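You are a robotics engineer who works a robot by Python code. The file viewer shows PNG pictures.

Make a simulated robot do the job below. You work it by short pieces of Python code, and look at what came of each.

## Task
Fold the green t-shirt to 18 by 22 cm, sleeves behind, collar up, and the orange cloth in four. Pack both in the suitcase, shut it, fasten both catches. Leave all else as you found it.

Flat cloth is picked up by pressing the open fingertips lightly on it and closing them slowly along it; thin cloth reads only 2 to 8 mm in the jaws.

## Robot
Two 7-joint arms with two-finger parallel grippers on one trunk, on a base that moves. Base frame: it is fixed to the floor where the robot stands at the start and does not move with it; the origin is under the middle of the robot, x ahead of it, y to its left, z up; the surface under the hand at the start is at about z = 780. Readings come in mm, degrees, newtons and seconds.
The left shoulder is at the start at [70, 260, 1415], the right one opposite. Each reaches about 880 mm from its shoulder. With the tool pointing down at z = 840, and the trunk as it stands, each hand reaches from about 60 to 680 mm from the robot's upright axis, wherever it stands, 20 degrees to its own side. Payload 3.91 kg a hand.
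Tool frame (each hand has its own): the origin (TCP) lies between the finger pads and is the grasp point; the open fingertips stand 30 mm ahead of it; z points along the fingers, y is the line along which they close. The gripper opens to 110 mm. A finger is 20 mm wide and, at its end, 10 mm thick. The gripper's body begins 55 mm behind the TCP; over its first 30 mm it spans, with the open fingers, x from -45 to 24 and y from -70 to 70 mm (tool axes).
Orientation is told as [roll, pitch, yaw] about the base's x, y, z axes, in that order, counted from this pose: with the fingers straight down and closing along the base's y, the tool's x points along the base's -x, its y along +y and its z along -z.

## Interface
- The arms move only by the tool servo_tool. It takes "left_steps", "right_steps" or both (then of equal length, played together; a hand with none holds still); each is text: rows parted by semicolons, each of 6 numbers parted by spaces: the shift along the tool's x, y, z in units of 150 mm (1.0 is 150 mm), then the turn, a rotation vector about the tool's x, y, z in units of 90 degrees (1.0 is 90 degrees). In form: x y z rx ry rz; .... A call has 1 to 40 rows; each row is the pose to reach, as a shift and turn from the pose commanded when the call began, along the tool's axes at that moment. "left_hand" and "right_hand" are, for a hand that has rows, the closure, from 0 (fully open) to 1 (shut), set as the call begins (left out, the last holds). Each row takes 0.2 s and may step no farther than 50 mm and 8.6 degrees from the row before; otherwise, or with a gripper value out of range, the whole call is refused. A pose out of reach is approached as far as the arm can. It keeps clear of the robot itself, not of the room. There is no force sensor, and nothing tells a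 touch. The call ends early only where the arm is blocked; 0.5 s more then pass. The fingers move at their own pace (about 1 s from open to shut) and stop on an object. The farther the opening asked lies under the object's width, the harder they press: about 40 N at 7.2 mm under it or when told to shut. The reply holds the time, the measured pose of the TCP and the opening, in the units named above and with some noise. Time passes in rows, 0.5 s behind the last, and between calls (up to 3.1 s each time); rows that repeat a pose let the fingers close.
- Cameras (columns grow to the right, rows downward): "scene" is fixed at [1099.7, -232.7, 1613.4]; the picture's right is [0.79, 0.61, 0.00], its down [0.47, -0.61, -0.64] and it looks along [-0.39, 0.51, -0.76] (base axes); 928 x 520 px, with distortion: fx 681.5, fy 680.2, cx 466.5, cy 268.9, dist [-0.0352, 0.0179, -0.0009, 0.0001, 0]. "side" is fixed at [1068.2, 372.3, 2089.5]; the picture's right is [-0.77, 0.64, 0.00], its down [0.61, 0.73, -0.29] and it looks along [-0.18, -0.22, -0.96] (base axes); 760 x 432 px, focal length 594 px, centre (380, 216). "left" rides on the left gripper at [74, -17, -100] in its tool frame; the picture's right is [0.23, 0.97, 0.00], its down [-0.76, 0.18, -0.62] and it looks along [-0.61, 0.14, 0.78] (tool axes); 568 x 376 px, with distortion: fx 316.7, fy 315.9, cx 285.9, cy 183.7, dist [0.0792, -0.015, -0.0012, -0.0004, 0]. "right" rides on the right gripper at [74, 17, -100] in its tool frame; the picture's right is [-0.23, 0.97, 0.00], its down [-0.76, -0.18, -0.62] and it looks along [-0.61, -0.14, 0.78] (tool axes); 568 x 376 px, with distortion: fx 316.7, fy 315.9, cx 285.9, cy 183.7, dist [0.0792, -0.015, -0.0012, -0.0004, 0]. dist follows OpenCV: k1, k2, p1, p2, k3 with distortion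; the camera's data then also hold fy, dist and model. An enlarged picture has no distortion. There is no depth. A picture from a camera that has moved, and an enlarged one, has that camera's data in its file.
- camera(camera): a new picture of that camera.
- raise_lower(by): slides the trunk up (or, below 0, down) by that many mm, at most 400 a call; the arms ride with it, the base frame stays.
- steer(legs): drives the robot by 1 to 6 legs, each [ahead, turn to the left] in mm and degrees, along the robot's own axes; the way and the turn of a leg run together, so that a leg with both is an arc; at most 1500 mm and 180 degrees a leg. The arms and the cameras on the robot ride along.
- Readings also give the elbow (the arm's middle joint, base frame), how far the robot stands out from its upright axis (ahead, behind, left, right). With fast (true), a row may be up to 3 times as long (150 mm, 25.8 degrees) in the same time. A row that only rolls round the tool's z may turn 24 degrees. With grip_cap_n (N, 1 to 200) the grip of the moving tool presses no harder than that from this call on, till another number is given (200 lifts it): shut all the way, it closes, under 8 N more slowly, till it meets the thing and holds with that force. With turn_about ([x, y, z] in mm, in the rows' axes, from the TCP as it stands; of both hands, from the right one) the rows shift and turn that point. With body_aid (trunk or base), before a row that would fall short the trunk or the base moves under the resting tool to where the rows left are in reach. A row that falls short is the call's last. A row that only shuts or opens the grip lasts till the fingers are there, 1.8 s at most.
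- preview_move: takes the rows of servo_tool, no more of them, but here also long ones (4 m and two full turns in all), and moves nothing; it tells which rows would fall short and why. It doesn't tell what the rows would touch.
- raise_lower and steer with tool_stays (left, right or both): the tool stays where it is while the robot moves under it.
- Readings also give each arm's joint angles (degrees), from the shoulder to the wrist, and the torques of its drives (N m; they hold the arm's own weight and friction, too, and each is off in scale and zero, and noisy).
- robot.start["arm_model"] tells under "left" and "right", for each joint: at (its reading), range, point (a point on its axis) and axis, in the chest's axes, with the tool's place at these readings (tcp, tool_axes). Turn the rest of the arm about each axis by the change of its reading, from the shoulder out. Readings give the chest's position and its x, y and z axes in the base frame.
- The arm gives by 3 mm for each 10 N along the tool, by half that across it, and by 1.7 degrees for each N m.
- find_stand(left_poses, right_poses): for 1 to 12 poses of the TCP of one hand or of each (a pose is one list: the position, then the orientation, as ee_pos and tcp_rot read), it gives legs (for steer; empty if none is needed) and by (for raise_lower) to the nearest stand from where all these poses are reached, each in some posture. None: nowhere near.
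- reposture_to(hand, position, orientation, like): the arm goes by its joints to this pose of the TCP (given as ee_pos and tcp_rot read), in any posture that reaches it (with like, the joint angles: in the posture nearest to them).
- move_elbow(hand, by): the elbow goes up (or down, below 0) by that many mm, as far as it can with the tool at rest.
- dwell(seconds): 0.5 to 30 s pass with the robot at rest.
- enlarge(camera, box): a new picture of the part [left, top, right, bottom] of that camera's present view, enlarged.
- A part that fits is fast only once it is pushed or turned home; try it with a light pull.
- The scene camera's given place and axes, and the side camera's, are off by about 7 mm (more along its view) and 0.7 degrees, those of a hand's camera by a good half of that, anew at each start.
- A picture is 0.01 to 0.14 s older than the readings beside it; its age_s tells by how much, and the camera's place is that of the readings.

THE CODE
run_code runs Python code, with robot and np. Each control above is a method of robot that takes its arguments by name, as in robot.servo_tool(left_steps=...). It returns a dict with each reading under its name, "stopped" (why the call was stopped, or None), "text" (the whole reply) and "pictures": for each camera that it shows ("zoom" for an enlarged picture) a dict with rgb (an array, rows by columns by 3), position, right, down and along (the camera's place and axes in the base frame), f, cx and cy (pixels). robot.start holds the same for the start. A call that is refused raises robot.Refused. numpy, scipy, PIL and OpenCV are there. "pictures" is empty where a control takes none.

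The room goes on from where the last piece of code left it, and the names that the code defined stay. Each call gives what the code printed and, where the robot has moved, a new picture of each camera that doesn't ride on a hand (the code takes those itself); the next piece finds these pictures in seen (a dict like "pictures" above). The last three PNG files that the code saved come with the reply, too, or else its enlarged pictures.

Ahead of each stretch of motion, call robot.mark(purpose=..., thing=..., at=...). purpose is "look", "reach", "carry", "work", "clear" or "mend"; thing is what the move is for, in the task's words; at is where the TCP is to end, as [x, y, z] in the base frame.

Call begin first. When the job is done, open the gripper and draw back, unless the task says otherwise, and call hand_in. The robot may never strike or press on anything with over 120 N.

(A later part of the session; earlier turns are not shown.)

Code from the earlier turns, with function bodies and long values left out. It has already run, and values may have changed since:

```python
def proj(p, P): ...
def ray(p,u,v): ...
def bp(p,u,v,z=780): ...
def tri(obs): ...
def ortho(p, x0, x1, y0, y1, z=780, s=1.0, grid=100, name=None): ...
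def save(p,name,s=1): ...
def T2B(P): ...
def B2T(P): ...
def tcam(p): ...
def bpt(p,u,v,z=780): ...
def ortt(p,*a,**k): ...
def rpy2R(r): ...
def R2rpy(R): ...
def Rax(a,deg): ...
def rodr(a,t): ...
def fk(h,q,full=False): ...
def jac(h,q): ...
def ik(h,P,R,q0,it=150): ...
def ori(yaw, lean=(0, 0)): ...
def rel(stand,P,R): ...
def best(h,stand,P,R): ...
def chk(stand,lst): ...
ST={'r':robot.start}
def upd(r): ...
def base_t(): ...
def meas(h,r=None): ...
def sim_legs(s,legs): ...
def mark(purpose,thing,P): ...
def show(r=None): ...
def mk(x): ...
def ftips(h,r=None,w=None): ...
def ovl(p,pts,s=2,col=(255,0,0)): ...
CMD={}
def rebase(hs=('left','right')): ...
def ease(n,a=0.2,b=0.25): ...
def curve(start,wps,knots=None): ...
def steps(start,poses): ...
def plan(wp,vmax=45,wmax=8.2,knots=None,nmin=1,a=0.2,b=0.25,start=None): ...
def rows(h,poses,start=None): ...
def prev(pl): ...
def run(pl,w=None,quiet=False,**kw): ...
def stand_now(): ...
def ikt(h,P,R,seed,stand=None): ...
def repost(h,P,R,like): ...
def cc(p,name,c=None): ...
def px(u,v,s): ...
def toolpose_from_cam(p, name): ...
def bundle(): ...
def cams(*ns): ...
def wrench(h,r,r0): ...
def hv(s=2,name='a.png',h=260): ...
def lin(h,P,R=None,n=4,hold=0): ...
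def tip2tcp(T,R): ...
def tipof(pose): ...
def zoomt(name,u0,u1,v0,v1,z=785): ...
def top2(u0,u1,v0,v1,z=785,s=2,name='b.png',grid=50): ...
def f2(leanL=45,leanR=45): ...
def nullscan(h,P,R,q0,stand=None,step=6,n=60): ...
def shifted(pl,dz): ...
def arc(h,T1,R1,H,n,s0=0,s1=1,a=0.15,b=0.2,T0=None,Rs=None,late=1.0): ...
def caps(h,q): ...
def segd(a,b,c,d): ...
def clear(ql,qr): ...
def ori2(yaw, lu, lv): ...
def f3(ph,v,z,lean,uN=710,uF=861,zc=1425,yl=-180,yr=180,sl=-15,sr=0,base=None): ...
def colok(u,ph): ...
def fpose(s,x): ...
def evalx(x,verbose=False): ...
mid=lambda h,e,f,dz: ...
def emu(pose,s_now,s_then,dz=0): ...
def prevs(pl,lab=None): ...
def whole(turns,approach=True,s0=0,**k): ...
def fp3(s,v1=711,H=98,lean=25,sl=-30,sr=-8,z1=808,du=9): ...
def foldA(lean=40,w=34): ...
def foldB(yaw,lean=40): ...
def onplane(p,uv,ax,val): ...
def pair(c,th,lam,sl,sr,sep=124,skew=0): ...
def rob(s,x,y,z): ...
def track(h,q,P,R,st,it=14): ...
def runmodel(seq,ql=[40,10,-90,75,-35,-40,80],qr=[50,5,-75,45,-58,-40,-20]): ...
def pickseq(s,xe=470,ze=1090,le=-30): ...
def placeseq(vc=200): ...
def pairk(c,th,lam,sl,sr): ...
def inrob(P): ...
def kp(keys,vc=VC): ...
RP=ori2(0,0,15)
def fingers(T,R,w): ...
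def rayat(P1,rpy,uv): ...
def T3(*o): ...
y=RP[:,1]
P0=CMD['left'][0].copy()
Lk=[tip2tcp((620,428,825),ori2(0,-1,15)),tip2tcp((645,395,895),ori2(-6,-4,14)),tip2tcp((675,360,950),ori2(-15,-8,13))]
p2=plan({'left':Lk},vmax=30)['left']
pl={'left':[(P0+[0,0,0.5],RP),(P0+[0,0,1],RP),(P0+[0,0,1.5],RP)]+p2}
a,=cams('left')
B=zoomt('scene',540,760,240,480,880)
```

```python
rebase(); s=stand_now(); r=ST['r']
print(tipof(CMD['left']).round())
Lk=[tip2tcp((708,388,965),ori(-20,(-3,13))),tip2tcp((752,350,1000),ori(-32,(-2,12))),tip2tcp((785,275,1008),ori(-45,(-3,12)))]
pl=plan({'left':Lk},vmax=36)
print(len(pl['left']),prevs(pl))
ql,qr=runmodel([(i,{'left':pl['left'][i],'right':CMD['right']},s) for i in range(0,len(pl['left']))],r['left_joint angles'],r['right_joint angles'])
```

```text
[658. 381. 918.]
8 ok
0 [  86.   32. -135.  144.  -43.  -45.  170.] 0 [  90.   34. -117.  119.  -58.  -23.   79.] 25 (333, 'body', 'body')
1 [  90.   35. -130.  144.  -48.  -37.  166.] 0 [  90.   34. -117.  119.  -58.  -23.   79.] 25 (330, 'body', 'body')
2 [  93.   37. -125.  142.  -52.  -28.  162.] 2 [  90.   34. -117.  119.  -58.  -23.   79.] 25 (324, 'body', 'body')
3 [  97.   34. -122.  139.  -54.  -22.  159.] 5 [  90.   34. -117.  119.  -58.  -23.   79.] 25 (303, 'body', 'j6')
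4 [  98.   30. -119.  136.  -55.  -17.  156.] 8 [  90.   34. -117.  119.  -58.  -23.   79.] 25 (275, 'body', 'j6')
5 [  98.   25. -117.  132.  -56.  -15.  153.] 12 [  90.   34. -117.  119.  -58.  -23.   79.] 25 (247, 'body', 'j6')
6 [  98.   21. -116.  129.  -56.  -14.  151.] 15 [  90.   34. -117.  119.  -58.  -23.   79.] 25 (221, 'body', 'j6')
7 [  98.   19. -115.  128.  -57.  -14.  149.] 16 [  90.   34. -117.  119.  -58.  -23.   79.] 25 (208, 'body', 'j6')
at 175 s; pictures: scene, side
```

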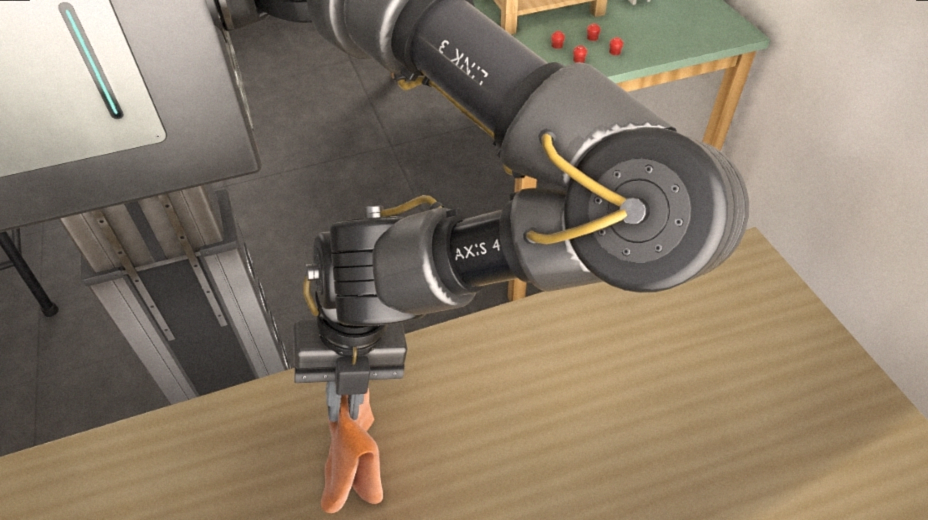

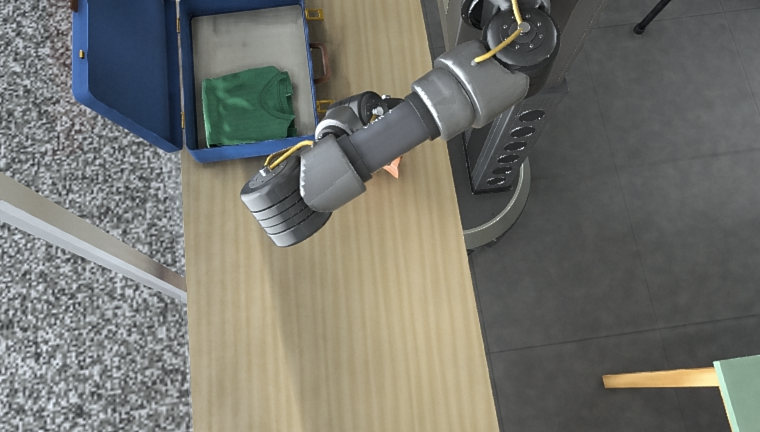

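```python
Lk=[tip2tcp((708,388,965),ori(-20,(-3,13))),tip2tcp((752,345,1002),ori(-33,(-2,12))),tip2tcp((785,245,1012),ori(-47,(-4,12)))]
pl=plan({'left':Lk},vmax=36)
pv=prevs(pl); print(pv)
if pv=='ok':
    run(pl)
    a,b=cams('left','right'); save(a['rgb'][:280],'a.png',2.5)
    save(ortt(a,760,1110,50,340,z=800,s=3,grid=25),'b.png')
```

```text
ok
t 177.9 stopped None base [389.1 194.2  -0.9] chest z 1353.0
  left [ 782.7  250.9 1041.4] rpy [ -5.  -11.7 -46.6] w 9.2 q [103, 11, -120, 126, -50, -14, 152] elb [ 833.  495. 1421.]
  right [849.9 -21.1 983.7] rpy [-12.1  -6.   90. ] w 30.4 q [87, 36, -112, 119, -62, -24, 78] elb [ 775. -268. 1326.]
   err left [-0.2 -0.4  0.1] tq [16.68, 2.72, 5.16, 0.73, 0.39, -0.22, -0.28]
at 179 s; pictures: scene, side, a.png, b.png
```

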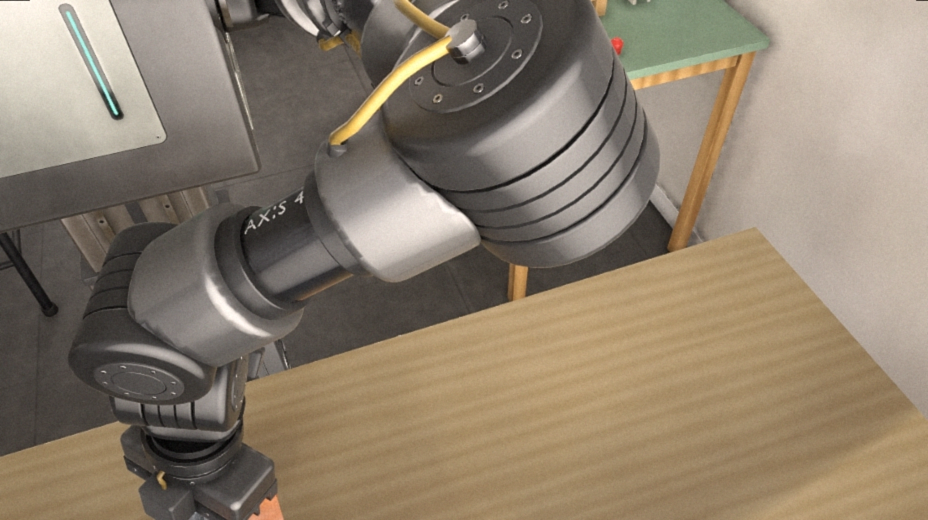

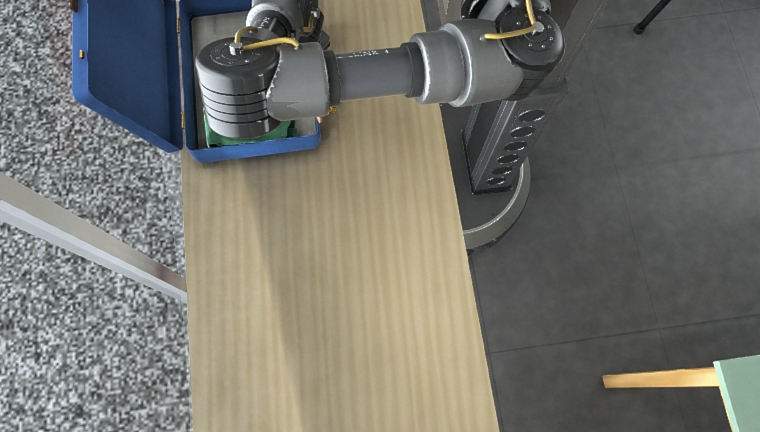

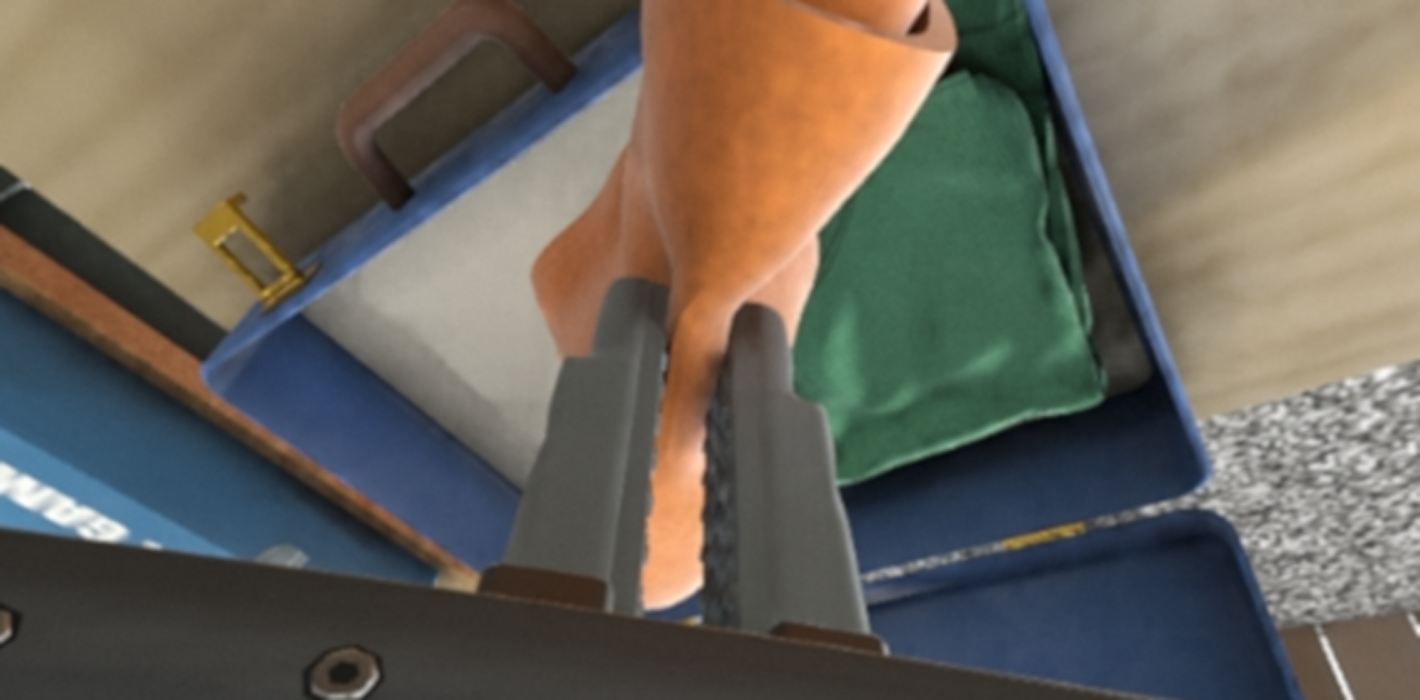

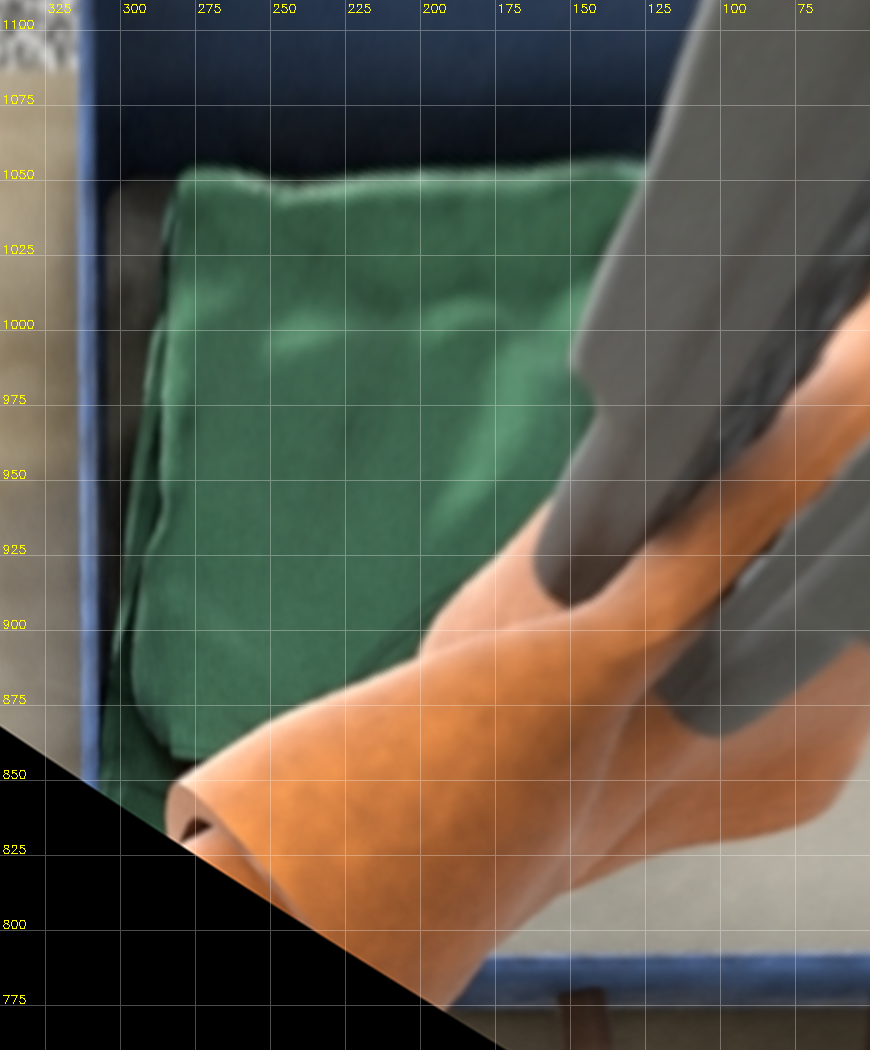

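```python
s=stand_now(); r=ST['r']
Sd=cc(seen['side'],'side')
print('floor corner', T3((a,300,313,2.5),(cc(robot.enlarge(camera='side',box=[160,0,350,170])['pictures']['zoom'],'side'),0,0,1)) if False else '')
for z in (783,786,790): print(z,bpt(a,*px(300,313,2.5),z).round(1),bpt(a,*px(520,490,2.5),z).round(1),bpt(a,*px(1150,375,2.5),z).round(1))
RQ=ori2(90,0,4)
Lw=tip2tcp((768,312,1012),ori(-50,(-2,12)))
Rk=[tip2tcp((895,25,900),ori2(90,-5,0)),tip2tcp((912,52,825),RQ),tip2tcp((912,58,790),RQ)]
pl=plan({'right':Rk},vmax=36,b=0.35); n=len(pl['right'])
pl['left']=plan({'left':[Lw]},nmin=n)['left']
print(n,prevs(pl))
runmodel([(i,{h:pl[h][i] for h in pl},s) for i in range(0,n,2)]+[('p',{'left':Lw,'right':tip2tcp((912,135,789),RQ)},s)],r['left_joint angles'],r['right_joint angles'])
print(prevs({'left':pl['left']+[Lw],'right':pl['right']+[tip2tcp((912,135,789),RQ)]}))
```

```text
floor corner 
783 [800.1 -91.4 783. ] [979.5 -92.2 783. ] [1061.8  302.6  783. ]
786 [799.4 -87.8 786. ] [977.2 -88.6 786. ] [1058.7  302.7  786. ]
790 [798.4 -83.  790. ] [974.1 -83.8 790. ] [1054.7  302.9  790. ]
8 ok
0 [  98.   14. -114.  127.  -57.  -14.  151.] 17 [  90.   31. -117.  115.  -58.  -21.   79.] 25 (174, 'body', 'j6')
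2 [  99.   18. -115.  129.  -57.  -14.  149.] 15 [  86.   20. -118.   98.  -60.  -13.   76.] 24 (166, 'body', 'j6')
4 [  99.   21. -116.  131.  -56.  -14.  146.] 13 [  79.   11. -117.   79.  -61.   -8.   68.] 21 (177, 'body', 'j5')
6 [  99.   24. -117.  133.  -56.  -14.  144.] 11 [  72.    7. -115.   66.  -62.   -8.   61.] 17 (186, 'body', 'j5')
p [  99.   25. -117.  133.  -56.  -14.  143.] 11 [  67.   -4. -108.   51.  -66.  -10.   57.] 6 (132, 'body', 'j5')
ok
at 179 s; pictures: scene, side
```

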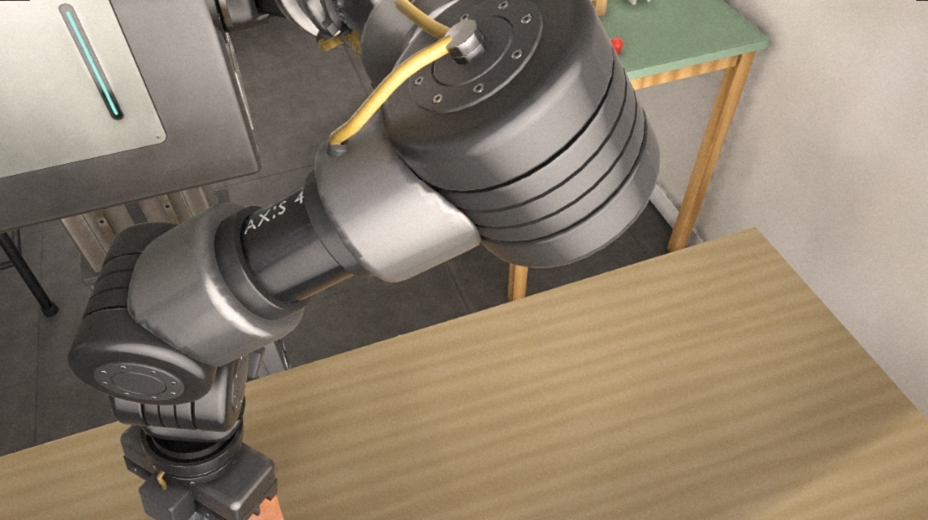

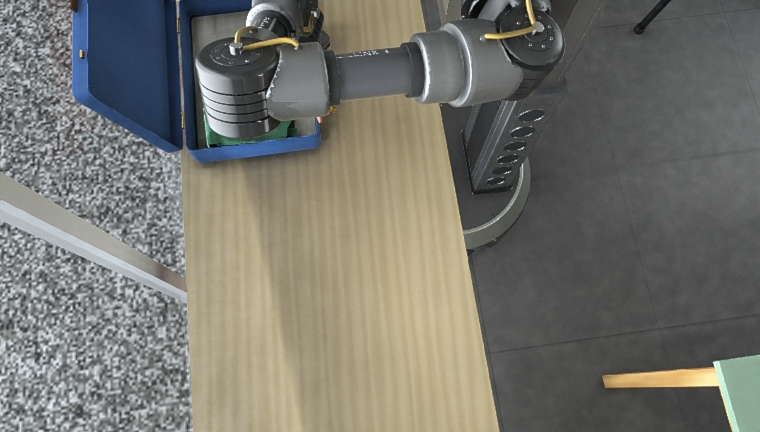

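```python
RQ=ori2(90,0,1)
Rk=[tip2tcp((895,25,900),ori2(90,-5,-1)),tip2tcp((912,52,825),RQ),tip2tcp((912,60,788),RQ)]
pl=plan({'right':Rk},vmax=34,b=0.35); n=len(pl['right'])
pl['left']=plan({'left':[Lw]},nmin=n)['left']
pv=prevs(pl); print(pv)
if pv=='ok':
    mark('mend','green t-shirt',(912,130,818))
    run(pl,w={'right':55})
    print(tipof(meas('right')).round(1))
    a,b=hv()
    save(ortt(b,760,1110,30,340,z=795,s=2.5,grid=25),'b.png')
```

```text
ok
t 180.6 stopped None base [389.1 194.2  -0.9] chest z 1353.2
  left [ 766.6  318.5 1041.8] rpy [ -6.1 -10.4 -49.7] w 9.2 q [104, 21, -123, 133, -49, -14, 144] elb [ 819.  566. 1421.]
  right [911.4  59.8 817.2] rpy [ 0.2  1.1 90. ] w 54.4 q [71, 8, -117, 66, -57, -6, 60] elb [ 808.  -97. 1218.]
   err right [-0.6 -0.7 -0.8] tq [21.76, -1.12, 5.83, 0.64, -0.06, -0.11, -0.04]
   err left [-0.4  0.3  0.5] tq [17.37, 1.52, 5.4, 0.49, 0.39, -0.11, -0.23]
[911.3  59.3 787.2]
at 182 s; pictures: scene, side, a.png, b.png
```

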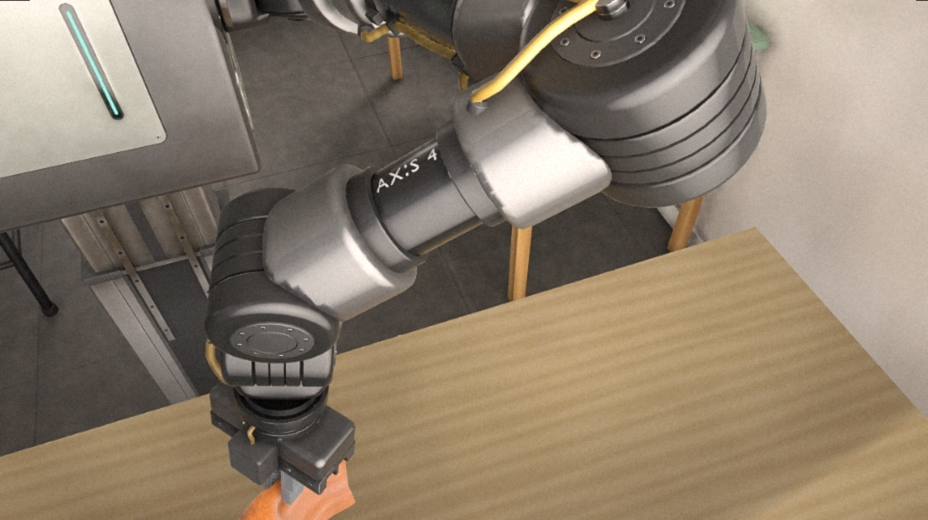

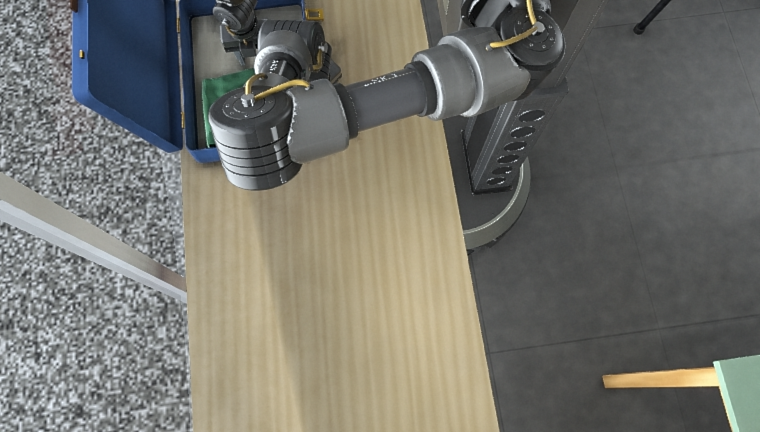

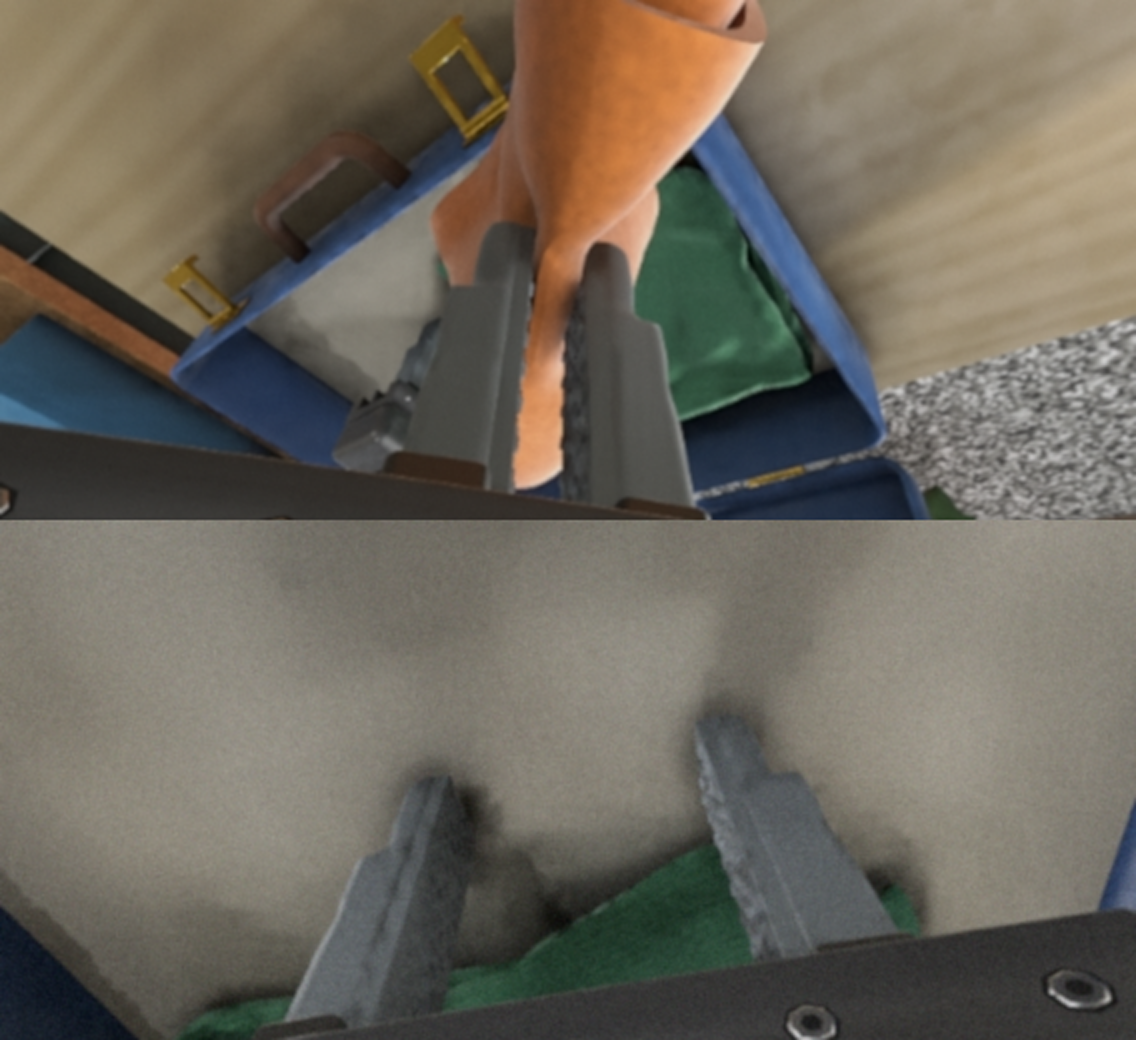

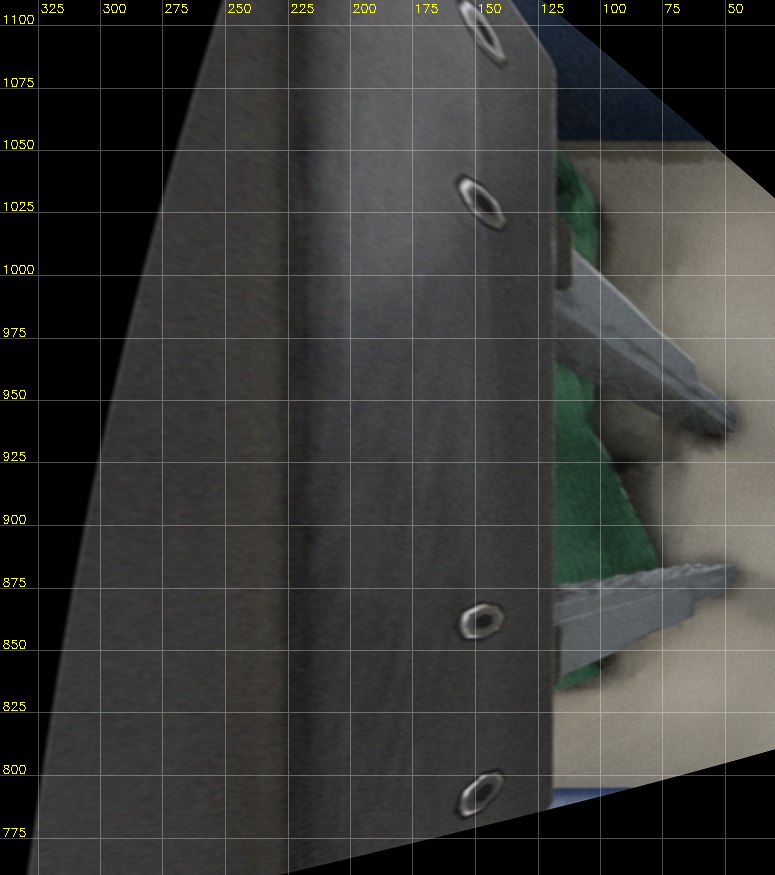

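```python
pl=plan({'right':[tip2tcp((912,122,787.5),ori2(90,0,0))]},vmax=9)
pv=prevs(pl); print(pv,len(pl['right']))
if pv=='ok':
    run(pl)
    a,b=hv()
    A=cc(robot.enlarge(camera='side',box=[180,20,340,160])['pictures']['zoom'],'side'); save(A['rgb'],'b.png',2)
```

```text
ok 9
t 184.3 stopped None base [389.1 194.2  -0.9] chest z 1354.3
  left [ 766.8  318.2 1041.8] rpy [ -6.  -10.4 -49.7] w 9.2 q [103, 21, -124, 133, -49, -14, 143] elb [ 819.  565. 1421.]
  right [911.6 121.2 817.2] rpy [ 0.4  0.  90. ] w 54.4 q [70, 0, -117, 59, -57, -4, 62] elb [ 807.  -43. 1213.]
   err right [-0.4 -0.8 -0.3] tq [22.1, -1.88, 6.1, 0.49, 0.0, -0.06, -0.08]
at 184 s; pictures: scene, side, a.png, b.png
```

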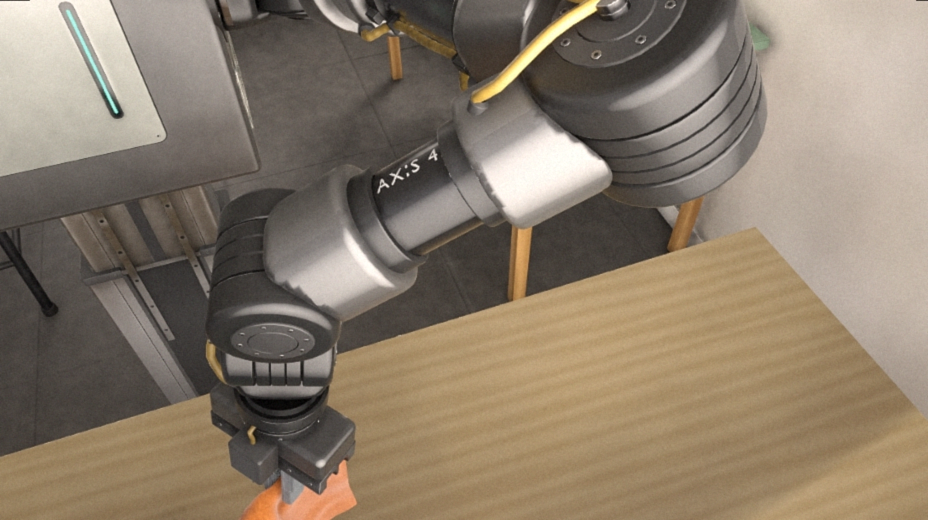

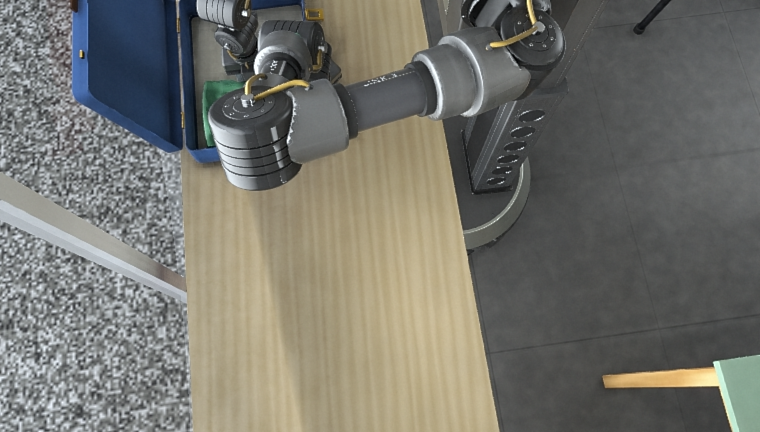

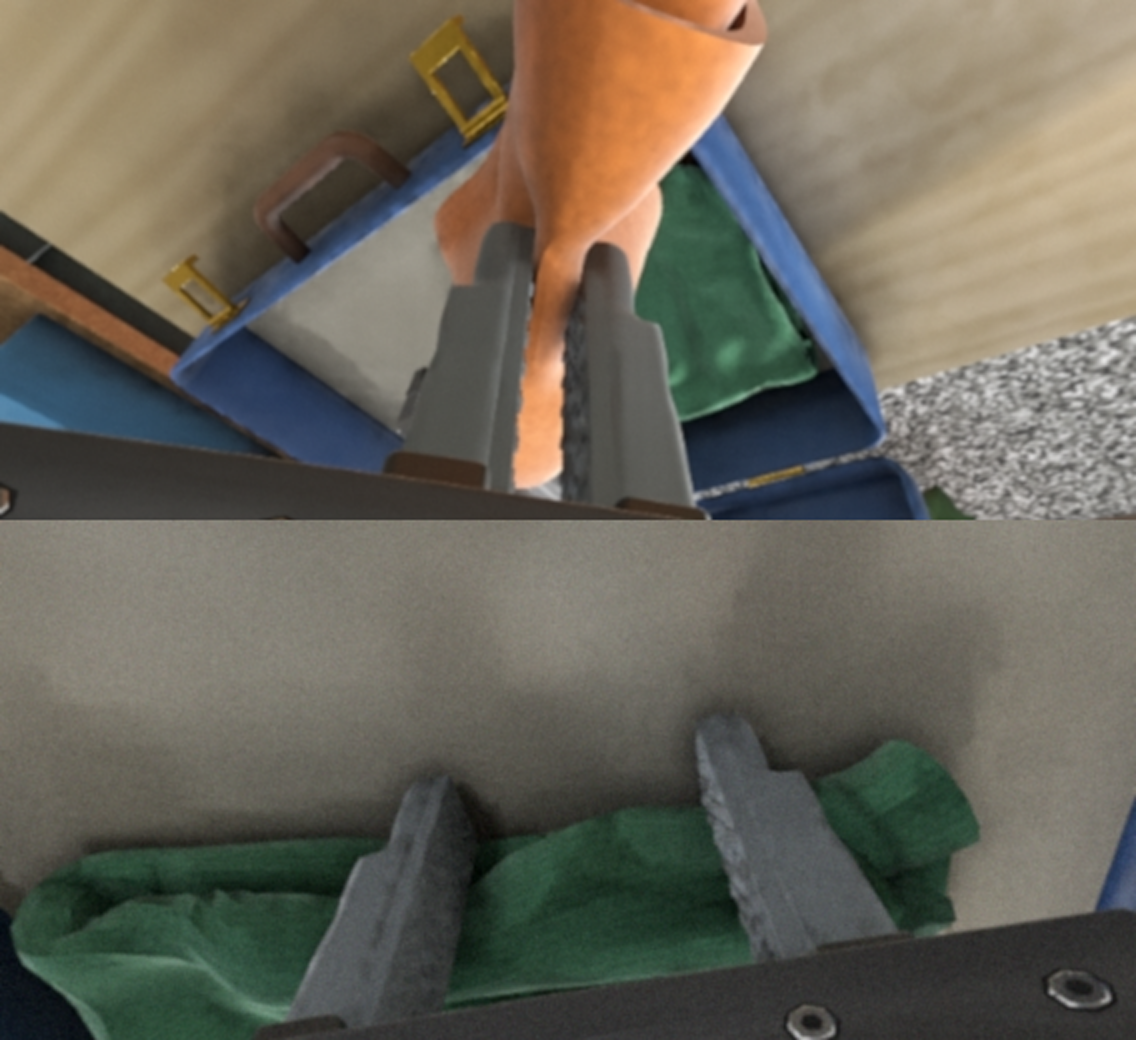

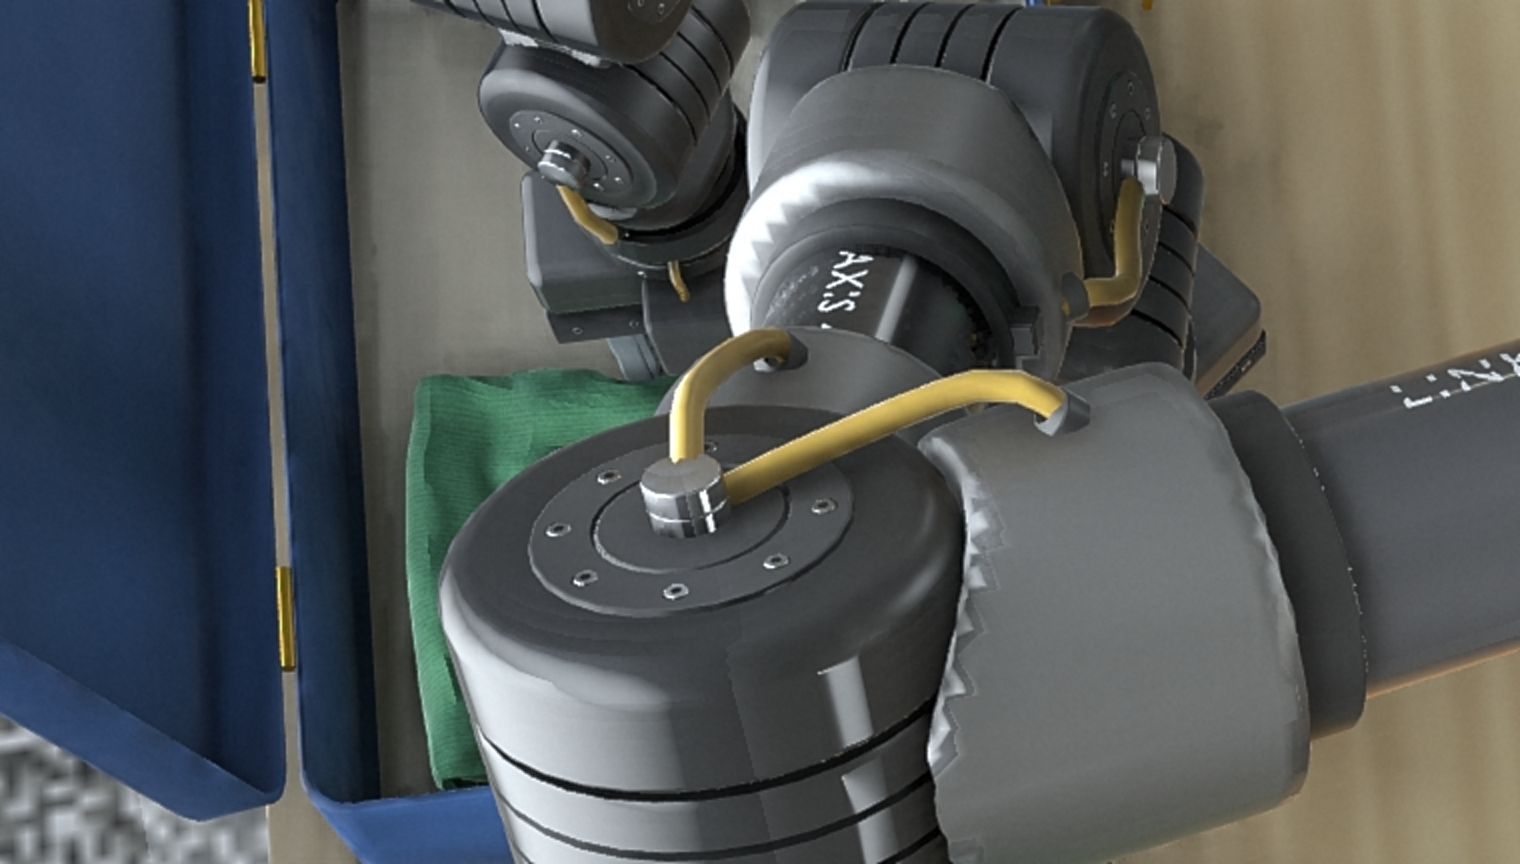

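```python
Rk=[tip2tcp((912,104,796),ori2(90,0,-1)),tip2tcp((908,80,860),ori2(90,-4,-6)),tip2tcp((900,70,945),ori2(90,-8,-10))]
pl=plan({'right':Rk},vmax=34,a=0.35)
pv=prevs(pl); print(pv,len(pl['right']))
if pv=='ok':
    mark('clear','green t-shirt',Rk[-1][0])
    run(pl,w={'right':70})
    a,b=cams('left','right'); save(b['rgb'][:260],'a.png',2.5)
    save(ortt(b,760,1110,30,340,z=800,s=2.5,grid=25),'b.png')
```

```text
ok 7
t 186.1 stopped None base [389.1 194.2  -0.9] chest z 1352.7
  left [ 766.8  318.3 1041.8] rpy [ -6.1 -10.4 -49.7] w 9.2 q [104, 21, -123, 133, -49, -14, 144] elb [ 819.  566. 1421.]
  right [895.9  64.2 974. ] rpy [-7.9 -9.9 90.1] w 69.5 q [85, 24, -108, 103, -60, -14, 75] elb [ 809. -196. 1312.]
   err right [ 0.1 -0.6 -0.3] tq [21.46, 0.24, 7.97, 1.09, 0.27, -0.04, -0.15]
at 188 s; pictures: scene, side, a.png, b.png
```

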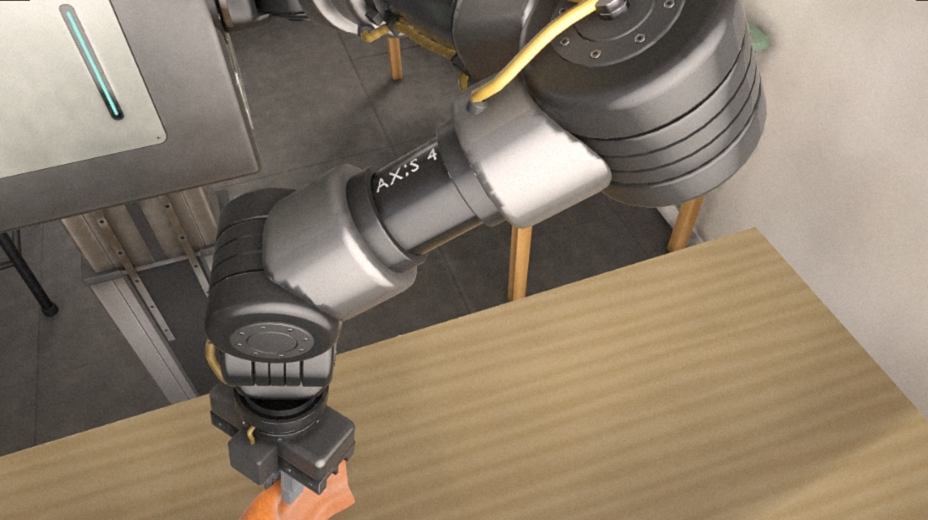

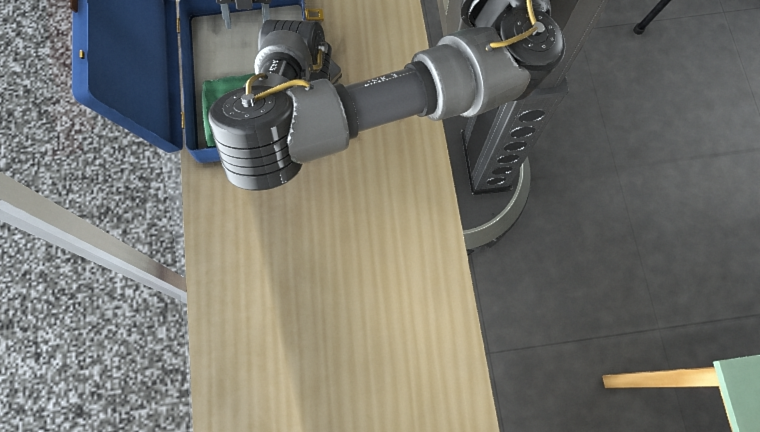

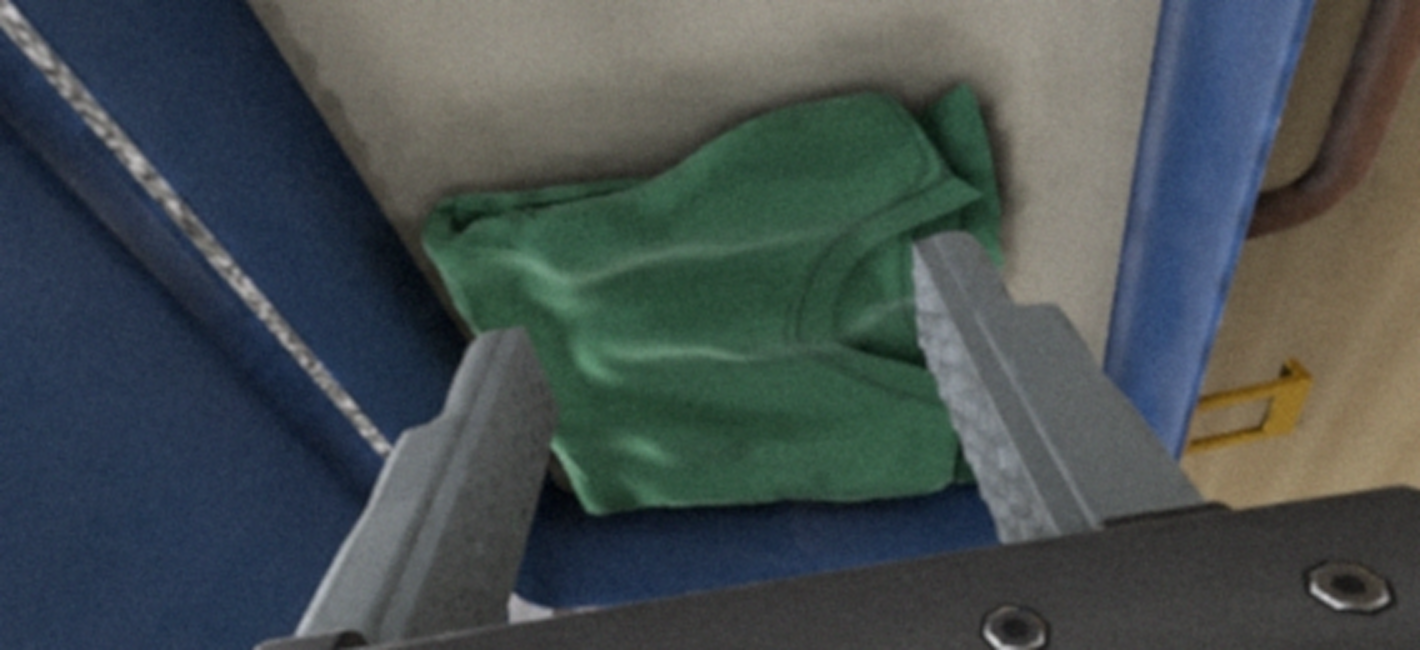

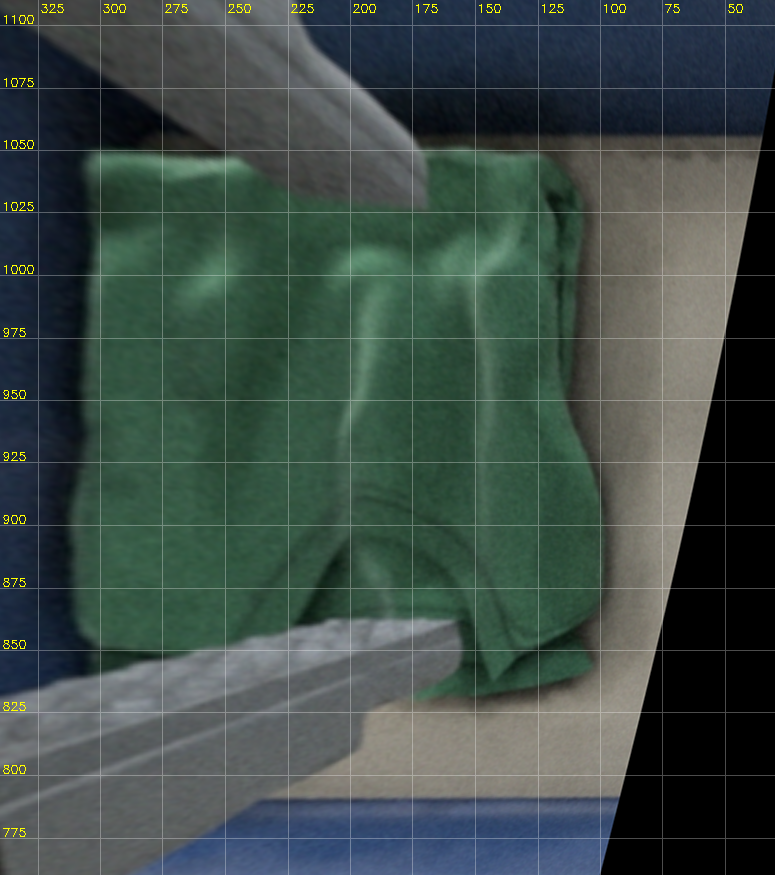

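```python
RQ=ori2(90,0,0)
Rk=[tip2tcp((888,74,850),ori2(90,-3,-3)),tip2tcp((884,79,800),RQ),tip2tcp((884,86,788),RQ)]
p1=plan({'right':Rk},vmax=36,b=0.35)['right']
p2=plan({'right':[tip2tcp((884,150,787.5),RQ)]},vmax=10,start={'right':p1[-1]},a=0.05)['right']
pl={'right':p1+p2}
pv=prevs(pl); print(pv,len(pl['right']))
if pv=='ok':
    mark('mend','green t-shirt',p2[-1][0])
    run(pl,w={'right':50})
    a,b=hv()
    A=cc(robot.enlarge(camera='side',box=[180,20,340,160])['pictures']['zoom'],'side'); save(A['rgb'],'b.png',2)
```

```text
ok 14
t 190.9 stopped None base [389.1 194.2  -0.9] chest z 1353.5
  left [ 766.7  318.3 1041.9] rpy [ -6.  -10.4 -49.7] w 9.2 q [104, 21, -124, 133, -49, -14, 144] elb [ 819.  565. 1421.]
  right [883.3 149.4 817. ] rpy [ 0.2  0.1 90. ] w 50.4 q [69, -1, -116, 64, -59, -8, 67] elb [ 805.  -33. 1208.]
   err right [-0.7 -0.6 -0.5] tq [21.53, -2.59, 5.98, 1.44, -0.02, -0.1, -0.1]
at 191 s; pictures: scene, side, a.png, b.png
```

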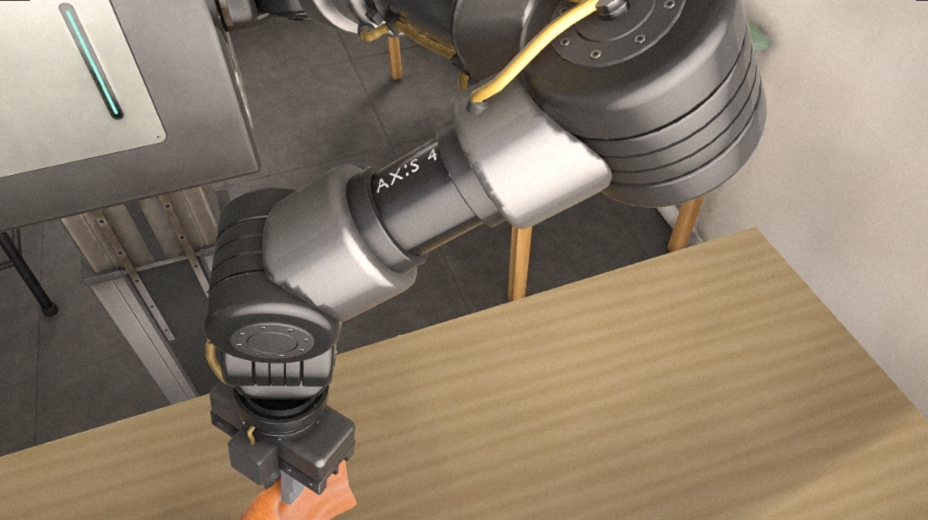

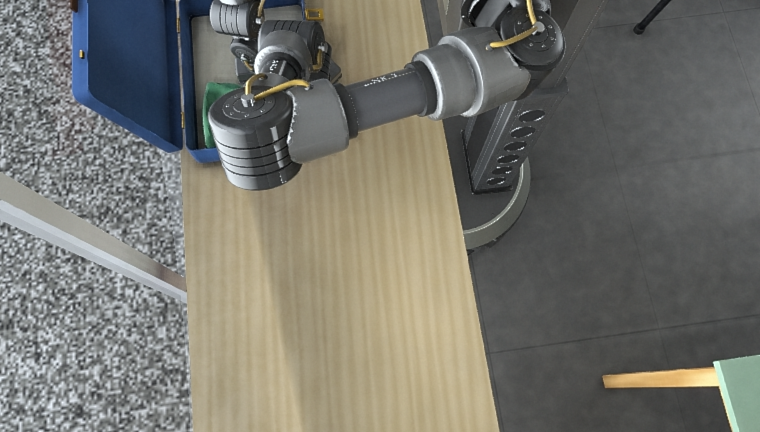

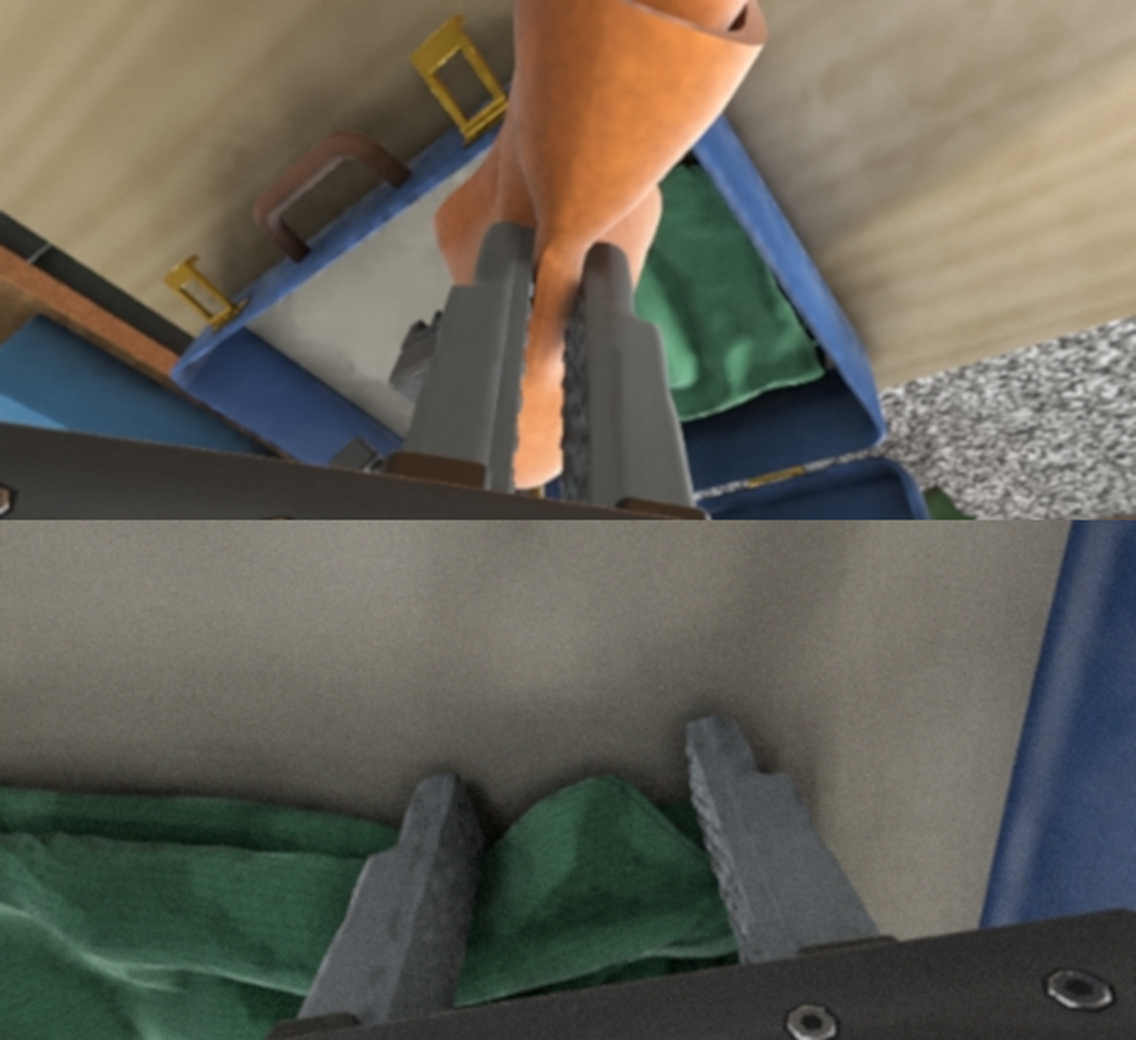

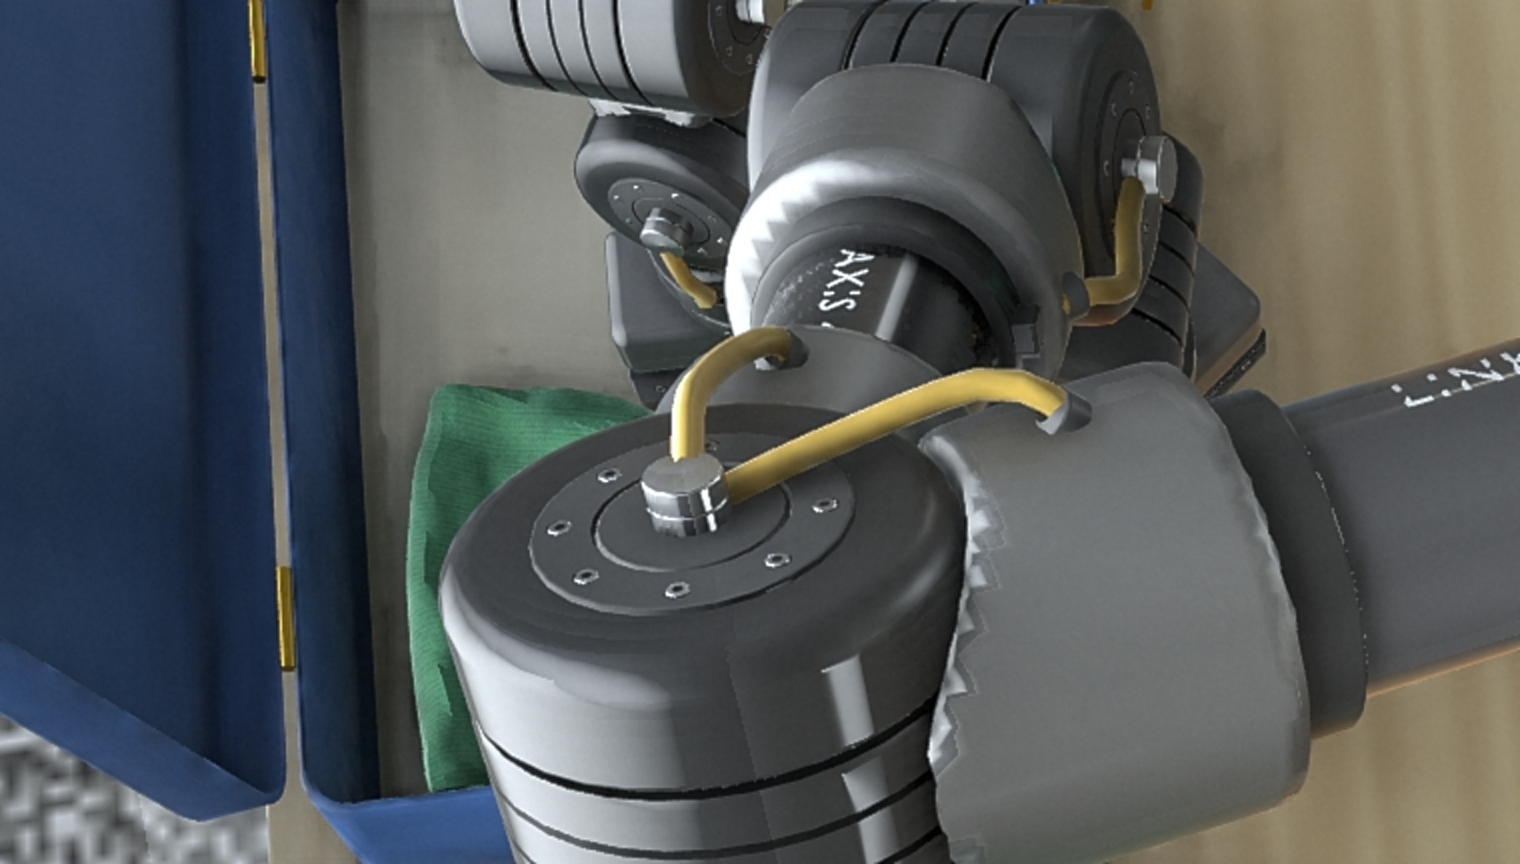

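```python
p1=plan({'right':[tip2tcp((884,118,789),RQ)]},vmax=9,b=0)['right']
Rk=[tip2tcp((886,98,805),ori2(90,0,-1)),tip2tcp((895,80,870),ori2(90,-4,-6)),tip2tcp((905,70,945),ori2(90,-8,-10))]
p2=plan({'right':Rk},vmax=36,a=0.3,start={'right':p1[-1]})['right']
pl={'right':p1+p2}
pv=prevs(pl); print(pv,len(pl['right']))
if pv=='ok':
    mark('clear','green t-shirt',Rk[-1][0])
    run(pl)
    a,b=cams('left','right'); save(b['rgb'][:260],'a.png',2.5)
    save(ortt(b,760,1110,30,340,z=800,s=2.5,grid=25),'b.png')
```

```text
ok 11
t 193.7 stopped None base [389.1 194.2  -0.9] chest z 1353.9
  left [ 766.8  318.1 1041.9] rpy [ -6.  -10.4 -49.7] w 9.2 q [103, 21, -124, 133, -49, -14, 144] elb [ 819.  565. 1421.]
  right [901.1  63.9 974.3] rpy [-7.7 -9.8 89.9] w 50.5 q [85, 24, -108, 101, -59, -13, 75] elb [ 810. -194. 1314.]
   err right [ 0.2 -0.9  0. ] tq [20.8, 0.36, 7.81, 1.57, 0.37, -0.08, -0.07]
at 194 s; pictures: scene, side, a.png, b.png
```

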